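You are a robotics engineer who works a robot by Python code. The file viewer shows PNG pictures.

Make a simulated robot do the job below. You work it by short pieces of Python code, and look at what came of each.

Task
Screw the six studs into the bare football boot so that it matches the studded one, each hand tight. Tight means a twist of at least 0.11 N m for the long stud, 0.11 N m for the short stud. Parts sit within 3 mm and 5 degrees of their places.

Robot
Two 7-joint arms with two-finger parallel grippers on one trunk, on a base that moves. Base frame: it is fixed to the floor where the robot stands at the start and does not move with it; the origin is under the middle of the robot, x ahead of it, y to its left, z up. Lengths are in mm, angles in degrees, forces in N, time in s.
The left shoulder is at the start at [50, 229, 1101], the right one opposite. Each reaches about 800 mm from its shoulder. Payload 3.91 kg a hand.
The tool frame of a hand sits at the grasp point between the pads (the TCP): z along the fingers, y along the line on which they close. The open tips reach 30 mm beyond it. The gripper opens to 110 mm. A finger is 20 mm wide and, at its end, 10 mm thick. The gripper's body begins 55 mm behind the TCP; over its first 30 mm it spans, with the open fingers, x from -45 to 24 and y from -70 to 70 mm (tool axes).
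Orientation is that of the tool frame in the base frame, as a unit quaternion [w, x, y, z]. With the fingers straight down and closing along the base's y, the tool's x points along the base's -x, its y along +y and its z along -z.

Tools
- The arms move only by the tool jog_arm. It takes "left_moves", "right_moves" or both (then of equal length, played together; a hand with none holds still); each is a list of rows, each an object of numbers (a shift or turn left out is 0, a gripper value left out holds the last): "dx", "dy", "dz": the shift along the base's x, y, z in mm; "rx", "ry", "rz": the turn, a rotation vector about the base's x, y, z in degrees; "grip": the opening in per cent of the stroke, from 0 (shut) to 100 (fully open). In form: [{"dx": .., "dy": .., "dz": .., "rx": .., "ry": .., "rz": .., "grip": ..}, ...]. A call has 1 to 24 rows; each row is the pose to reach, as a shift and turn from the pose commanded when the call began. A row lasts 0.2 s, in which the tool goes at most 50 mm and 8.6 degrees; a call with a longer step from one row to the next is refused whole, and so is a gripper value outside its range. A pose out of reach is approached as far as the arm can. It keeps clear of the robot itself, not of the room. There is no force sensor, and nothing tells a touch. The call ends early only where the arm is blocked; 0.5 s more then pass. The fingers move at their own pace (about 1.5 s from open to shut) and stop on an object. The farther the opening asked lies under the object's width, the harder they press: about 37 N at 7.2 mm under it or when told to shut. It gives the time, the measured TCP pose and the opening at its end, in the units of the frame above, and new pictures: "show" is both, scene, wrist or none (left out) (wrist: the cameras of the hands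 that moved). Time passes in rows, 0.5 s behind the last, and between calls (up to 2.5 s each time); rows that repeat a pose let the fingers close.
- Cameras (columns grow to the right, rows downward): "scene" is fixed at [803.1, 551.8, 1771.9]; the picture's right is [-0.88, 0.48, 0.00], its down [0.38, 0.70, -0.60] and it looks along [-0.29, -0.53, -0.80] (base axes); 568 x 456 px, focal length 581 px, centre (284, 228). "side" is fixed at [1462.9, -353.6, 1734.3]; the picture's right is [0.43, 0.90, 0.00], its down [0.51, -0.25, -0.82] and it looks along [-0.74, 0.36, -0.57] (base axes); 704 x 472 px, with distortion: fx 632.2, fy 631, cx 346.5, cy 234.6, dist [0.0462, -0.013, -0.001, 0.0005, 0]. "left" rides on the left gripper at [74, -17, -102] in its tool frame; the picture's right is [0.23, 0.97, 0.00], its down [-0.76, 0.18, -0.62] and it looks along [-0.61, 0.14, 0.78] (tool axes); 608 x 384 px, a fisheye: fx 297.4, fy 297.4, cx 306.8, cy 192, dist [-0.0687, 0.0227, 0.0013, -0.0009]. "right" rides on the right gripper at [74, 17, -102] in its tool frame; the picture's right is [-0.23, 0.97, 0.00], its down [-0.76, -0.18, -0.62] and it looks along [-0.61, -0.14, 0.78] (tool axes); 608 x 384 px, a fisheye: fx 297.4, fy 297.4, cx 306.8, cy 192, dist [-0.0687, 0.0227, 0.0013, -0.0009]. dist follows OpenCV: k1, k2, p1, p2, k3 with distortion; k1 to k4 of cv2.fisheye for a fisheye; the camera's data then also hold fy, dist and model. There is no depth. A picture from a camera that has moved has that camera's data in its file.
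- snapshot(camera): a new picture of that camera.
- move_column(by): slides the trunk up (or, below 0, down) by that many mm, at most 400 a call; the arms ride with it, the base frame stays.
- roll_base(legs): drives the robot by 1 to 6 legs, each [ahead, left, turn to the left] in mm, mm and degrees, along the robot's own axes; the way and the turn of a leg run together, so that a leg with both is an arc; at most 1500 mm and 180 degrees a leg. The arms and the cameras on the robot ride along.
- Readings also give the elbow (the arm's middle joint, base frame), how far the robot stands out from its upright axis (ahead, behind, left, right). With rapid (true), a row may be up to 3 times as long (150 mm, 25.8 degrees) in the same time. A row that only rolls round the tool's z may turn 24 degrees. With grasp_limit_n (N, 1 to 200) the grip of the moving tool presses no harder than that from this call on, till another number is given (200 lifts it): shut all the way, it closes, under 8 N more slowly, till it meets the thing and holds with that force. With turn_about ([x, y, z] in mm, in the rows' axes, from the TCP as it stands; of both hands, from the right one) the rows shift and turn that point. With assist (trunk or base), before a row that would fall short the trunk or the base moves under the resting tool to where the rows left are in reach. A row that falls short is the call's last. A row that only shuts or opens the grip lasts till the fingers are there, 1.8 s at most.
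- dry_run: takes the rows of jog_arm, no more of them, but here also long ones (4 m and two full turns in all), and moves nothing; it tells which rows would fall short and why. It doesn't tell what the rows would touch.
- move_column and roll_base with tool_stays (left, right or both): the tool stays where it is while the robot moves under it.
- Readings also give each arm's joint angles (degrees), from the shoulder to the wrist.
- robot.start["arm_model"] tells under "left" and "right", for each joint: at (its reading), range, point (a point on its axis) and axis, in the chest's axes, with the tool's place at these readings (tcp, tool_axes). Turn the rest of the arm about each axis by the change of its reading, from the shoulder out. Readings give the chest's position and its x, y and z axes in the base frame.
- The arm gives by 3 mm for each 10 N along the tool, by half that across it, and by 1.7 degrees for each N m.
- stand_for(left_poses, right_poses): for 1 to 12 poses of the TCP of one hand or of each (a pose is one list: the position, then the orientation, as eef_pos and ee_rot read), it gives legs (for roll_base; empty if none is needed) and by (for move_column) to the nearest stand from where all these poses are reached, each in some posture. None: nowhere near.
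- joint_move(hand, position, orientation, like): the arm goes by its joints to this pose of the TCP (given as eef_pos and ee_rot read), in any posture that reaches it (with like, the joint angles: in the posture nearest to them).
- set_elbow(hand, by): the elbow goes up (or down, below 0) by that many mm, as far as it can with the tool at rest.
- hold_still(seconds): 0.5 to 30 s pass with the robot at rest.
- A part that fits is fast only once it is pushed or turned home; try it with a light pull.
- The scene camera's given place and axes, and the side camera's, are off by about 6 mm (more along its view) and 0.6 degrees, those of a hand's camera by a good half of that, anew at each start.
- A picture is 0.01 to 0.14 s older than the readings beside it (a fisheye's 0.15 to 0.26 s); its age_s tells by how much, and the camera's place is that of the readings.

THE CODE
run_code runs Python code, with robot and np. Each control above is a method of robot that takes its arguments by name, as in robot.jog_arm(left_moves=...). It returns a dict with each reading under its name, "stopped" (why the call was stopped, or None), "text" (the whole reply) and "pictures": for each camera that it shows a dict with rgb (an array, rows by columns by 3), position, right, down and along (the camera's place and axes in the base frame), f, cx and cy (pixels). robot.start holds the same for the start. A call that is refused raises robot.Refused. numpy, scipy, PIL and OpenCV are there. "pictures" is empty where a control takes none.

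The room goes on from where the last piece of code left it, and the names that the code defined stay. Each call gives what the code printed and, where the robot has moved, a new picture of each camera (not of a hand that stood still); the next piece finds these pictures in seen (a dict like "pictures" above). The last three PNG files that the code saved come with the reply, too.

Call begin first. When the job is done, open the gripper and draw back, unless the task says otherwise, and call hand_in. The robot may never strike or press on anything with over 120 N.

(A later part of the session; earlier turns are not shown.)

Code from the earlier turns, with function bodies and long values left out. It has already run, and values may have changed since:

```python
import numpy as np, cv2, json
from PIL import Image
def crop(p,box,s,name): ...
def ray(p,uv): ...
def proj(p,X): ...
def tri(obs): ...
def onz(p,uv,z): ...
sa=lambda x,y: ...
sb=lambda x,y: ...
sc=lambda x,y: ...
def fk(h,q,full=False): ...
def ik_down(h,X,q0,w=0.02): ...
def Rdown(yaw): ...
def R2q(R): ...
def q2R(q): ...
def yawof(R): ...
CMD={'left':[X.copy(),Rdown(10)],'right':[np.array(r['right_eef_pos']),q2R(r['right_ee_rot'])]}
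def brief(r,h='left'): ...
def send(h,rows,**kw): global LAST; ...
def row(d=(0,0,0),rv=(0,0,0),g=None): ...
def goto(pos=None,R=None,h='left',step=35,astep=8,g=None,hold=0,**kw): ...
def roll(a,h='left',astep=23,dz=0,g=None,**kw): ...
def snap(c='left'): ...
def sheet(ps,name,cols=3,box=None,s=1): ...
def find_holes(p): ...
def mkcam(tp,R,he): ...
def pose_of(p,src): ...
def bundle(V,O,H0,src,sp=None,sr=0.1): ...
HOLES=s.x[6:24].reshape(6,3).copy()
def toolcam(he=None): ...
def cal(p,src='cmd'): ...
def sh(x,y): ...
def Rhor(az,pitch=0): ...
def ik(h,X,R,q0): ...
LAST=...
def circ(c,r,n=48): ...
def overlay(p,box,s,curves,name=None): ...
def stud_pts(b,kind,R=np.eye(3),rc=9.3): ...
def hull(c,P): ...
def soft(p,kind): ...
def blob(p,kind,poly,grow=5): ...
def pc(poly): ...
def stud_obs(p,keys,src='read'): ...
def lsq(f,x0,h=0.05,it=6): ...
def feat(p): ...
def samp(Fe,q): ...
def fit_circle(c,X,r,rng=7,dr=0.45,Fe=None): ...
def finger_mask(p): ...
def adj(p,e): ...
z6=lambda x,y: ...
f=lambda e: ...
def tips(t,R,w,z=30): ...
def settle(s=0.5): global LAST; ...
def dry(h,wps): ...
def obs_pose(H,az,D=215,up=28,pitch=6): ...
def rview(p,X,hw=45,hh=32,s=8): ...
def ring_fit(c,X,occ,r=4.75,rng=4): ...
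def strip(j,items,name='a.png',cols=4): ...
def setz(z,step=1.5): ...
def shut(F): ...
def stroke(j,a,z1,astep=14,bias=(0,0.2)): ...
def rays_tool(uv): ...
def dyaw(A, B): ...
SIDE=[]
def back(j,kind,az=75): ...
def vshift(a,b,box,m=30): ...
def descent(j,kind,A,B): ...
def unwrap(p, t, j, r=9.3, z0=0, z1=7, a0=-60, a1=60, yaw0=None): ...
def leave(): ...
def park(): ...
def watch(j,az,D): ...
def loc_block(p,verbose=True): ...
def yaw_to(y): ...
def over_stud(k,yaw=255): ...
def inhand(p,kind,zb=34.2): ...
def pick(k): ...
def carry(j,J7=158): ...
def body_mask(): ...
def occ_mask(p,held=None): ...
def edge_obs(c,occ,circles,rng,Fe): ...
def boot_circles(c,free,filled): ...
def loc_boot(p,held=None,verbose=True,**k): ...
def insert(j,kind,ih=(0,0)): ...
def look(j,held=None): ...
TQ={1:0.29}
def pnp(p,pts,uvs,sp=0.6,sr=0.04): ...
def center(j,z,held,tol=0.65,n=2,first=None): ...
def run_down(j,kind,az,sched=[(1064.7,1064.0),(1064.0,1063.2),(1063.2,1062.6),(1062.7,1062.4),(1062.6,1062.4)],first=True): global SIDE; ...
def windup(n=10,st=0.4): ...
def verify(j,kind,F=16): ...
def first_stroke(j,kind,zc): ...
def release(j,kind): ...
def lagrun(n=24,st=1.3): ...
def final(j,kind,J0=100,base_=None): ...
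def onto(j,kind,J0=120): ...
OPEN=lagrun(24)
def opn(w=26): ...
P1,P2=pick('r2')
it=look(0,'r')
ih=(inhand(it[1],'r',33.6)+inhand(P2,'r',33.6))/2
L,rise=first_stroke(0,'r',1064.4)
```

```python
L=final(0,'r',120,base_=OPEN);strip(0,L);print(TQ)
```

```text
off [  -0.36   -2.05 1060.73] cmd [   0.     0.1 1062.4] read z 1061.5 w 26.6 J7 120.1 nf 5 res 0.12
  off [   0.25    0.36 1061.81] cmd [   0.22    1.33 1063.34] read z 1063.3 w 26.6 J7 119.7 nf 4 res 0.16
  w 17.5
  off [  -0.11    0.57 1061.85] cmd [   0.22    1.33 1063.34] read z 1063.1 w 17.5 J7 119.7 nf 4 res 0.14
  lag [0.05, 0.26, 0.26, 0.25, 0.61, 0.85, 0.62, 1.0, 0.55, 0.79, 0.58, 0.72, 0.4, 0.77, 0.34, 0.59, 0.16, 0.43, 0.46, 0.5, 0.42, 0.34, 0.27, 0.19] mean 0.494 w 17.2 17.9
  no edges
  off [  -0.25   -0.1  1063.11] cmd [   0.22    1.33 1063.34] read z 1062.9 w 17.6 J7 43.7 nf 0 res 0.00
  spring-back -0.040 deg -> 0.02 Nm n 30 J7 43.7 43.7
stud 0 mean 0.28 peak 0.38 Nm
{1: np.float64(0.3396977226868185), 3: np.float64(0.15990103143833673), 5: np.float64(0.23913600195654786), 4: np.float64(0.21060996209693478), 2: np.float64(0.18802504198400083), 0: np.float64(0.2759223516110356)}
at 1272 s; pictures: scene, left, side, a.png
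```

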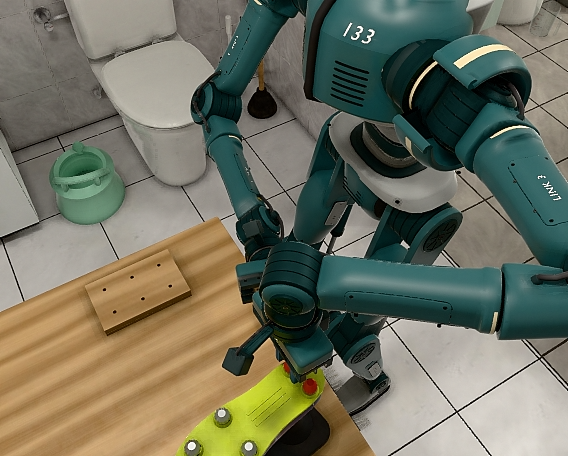

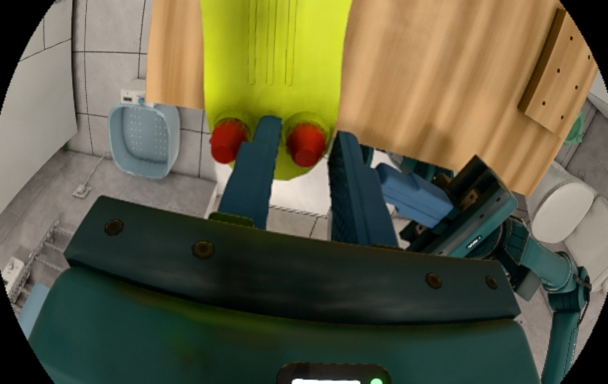

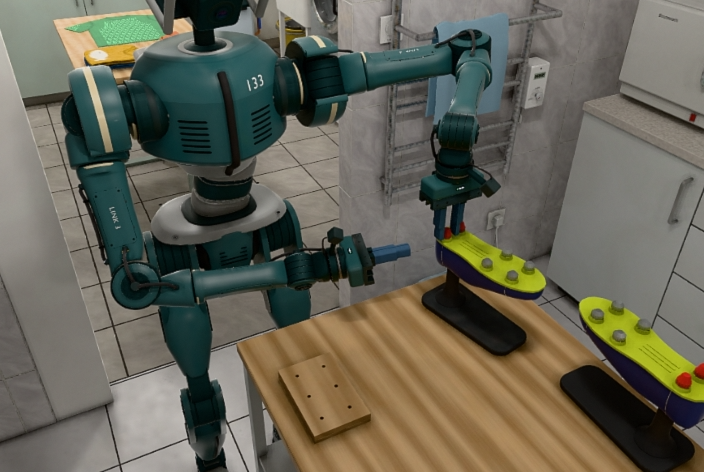

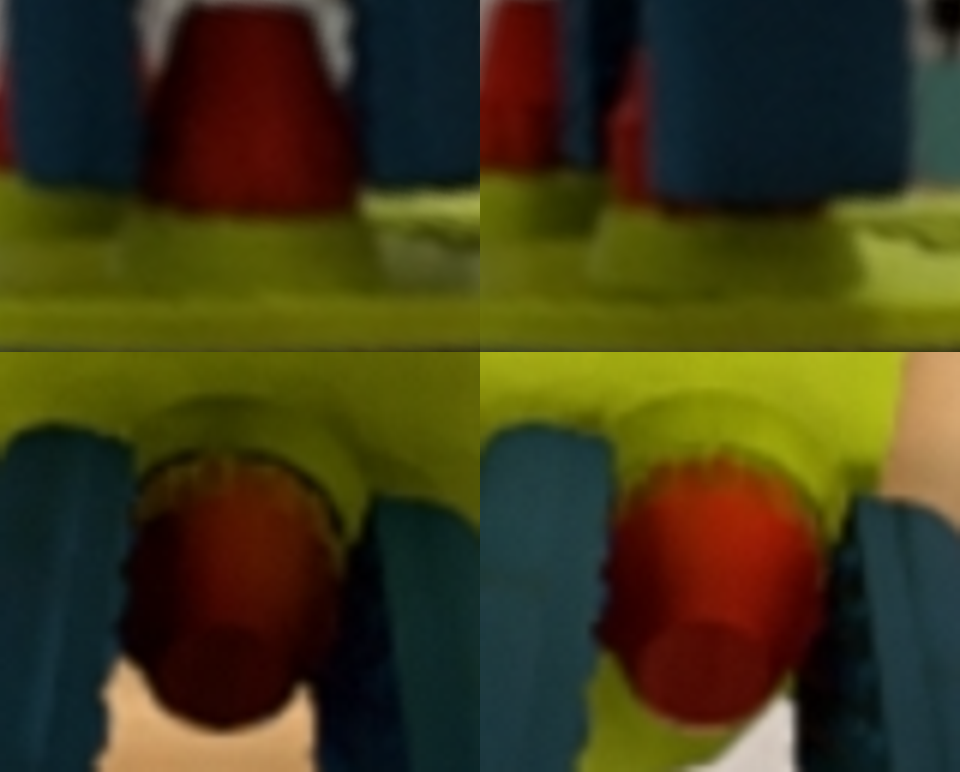

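```python
leave();goto([680,250,1190]);settle()
Xo,Ro=obs_pose(np.array([715,295,1028.6]),80,270,up=22,pitch=9)
p,R=CMD['right'];goto(p-[15,50,-10],h='right',step=20);r=goto(Xo,Ro,h='right',step=15,hold=1);settle();PR=snap('right')
Image.fromarray(rview(PR,[715,295,1035],150,42,6)).save('a.png')
park();send('right',[row(g=100)])
r=goto([620,190,1220],g=100,hold=2);settle(1);print(LAST['text'])
crop(snap('side'),(400,200,704,472),4,'b.png')
```

```text
time_s: 1287.0
left_eef_pos: [617.7, 189.2, 1220.7]
left_ee_rot: [-0.002, 1.0, 0.019, 0.0]
left_gripper_width: 110.2
left_joint angles: [134.7, 60.9, -111.1, 115.5, -63.4, 98.3, 54.5]
left_elbow: [424.6, 409.8, 1357.4]
right_eef_pos: [680.1, -295.9, 1042.3]
right_ee_rot: [-0.327, 0.628, 0.325, 0.627]
right_gripper_width: 109.8
right_joint angles: [62.7, 78.4, -101.2, 113.7, -135.7, -33.8, 19.4]
right_elbow: [372.8, -608.3, 1208.0]
trunk travel left (down, up): [-468.0, 35.0]
robot x, y, heading: [247.2, -80.4, 0.1]
stands out: [499.0, 295.0, 559.0, 592.0]
chest position: [251.7, -79.3, 1245.5]
chest axes: [[1.0, 0.0015, 0.0], [-0.0015, 1.0, 0.0], [0.0, 0.0, 1.0]]
at 1287 s; pictures: scene, right, left, side, a.png, b.png
```

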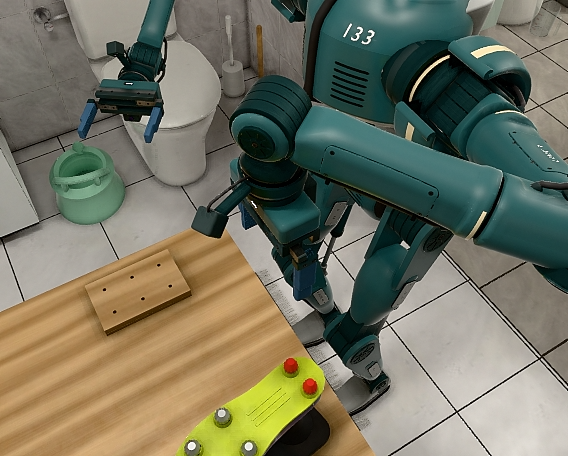

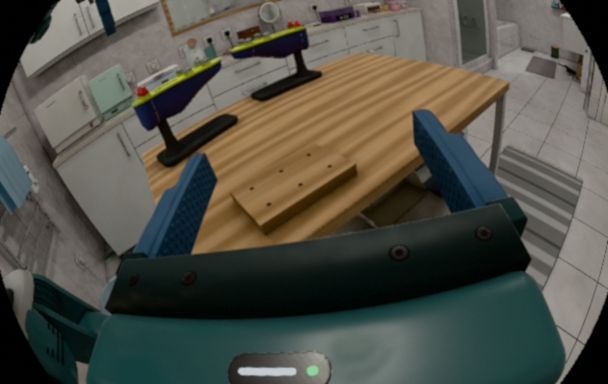

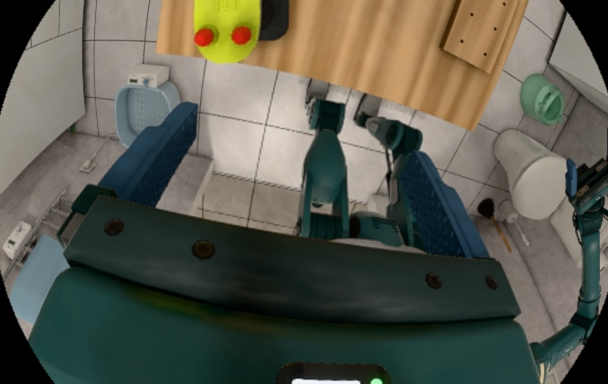

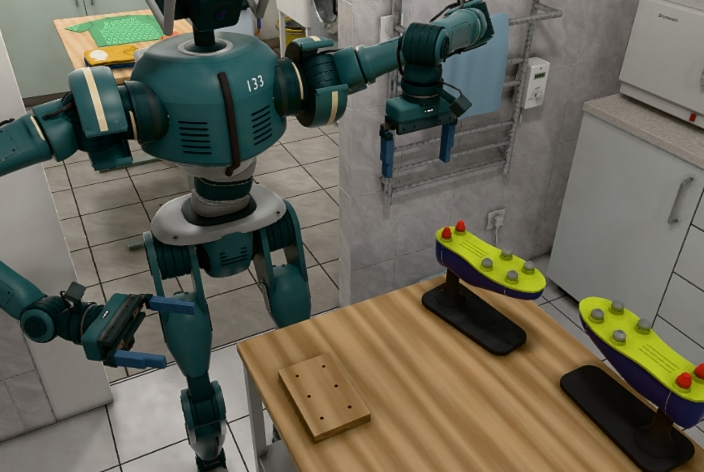

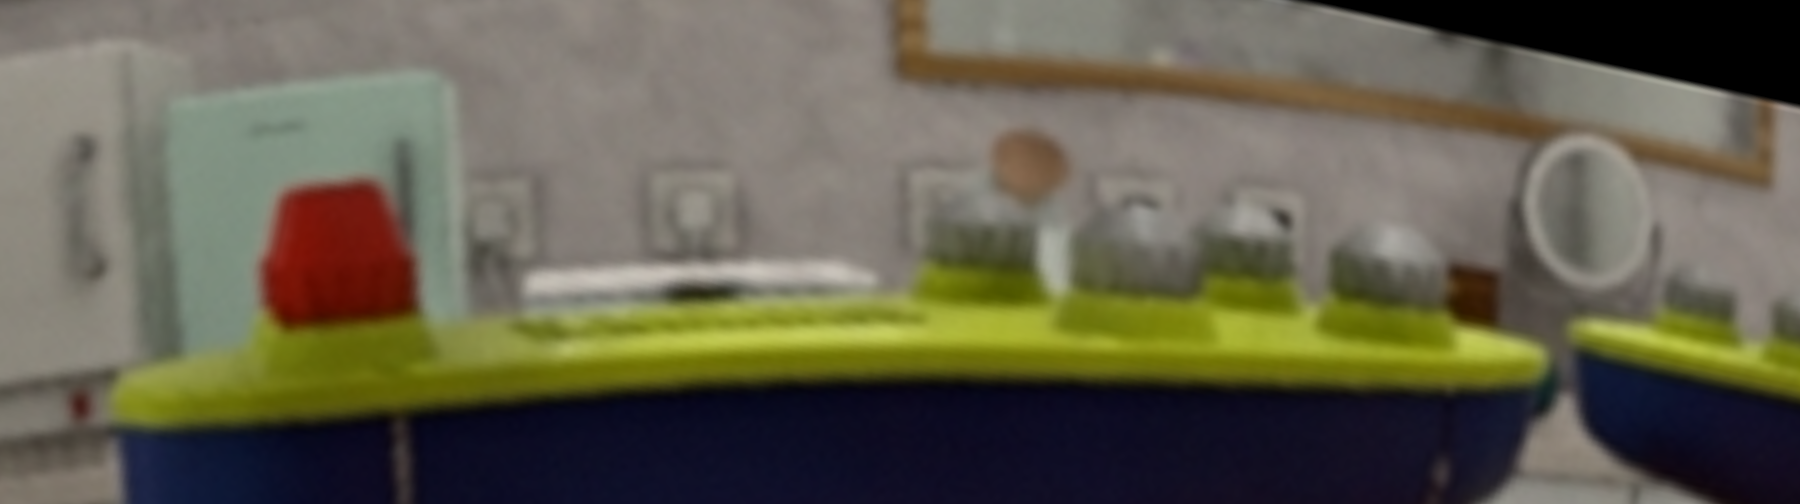

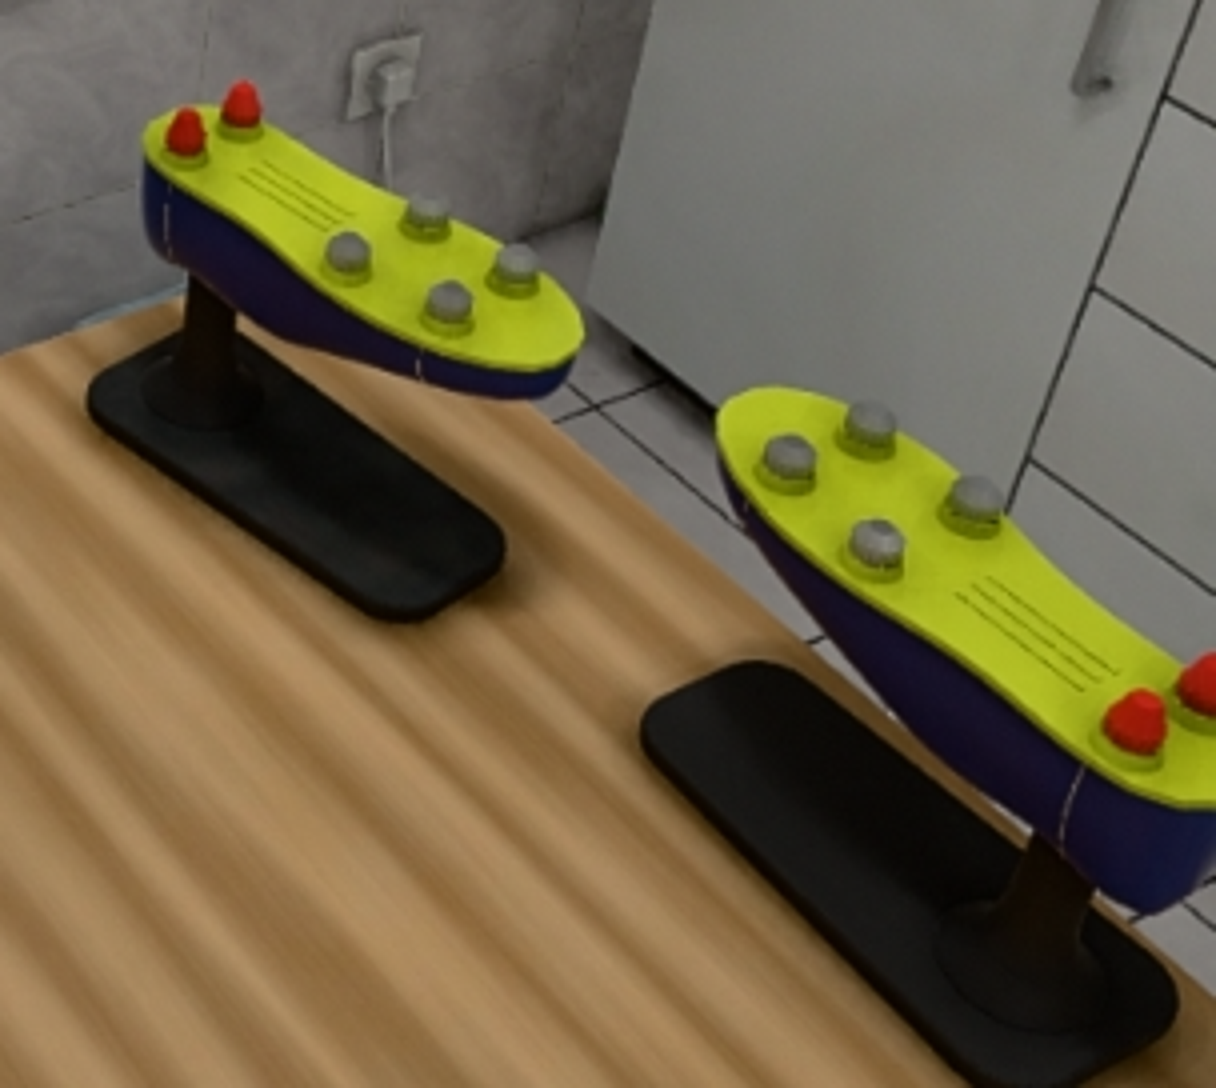

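Request:
hand_in()

```text
Handed in.
```

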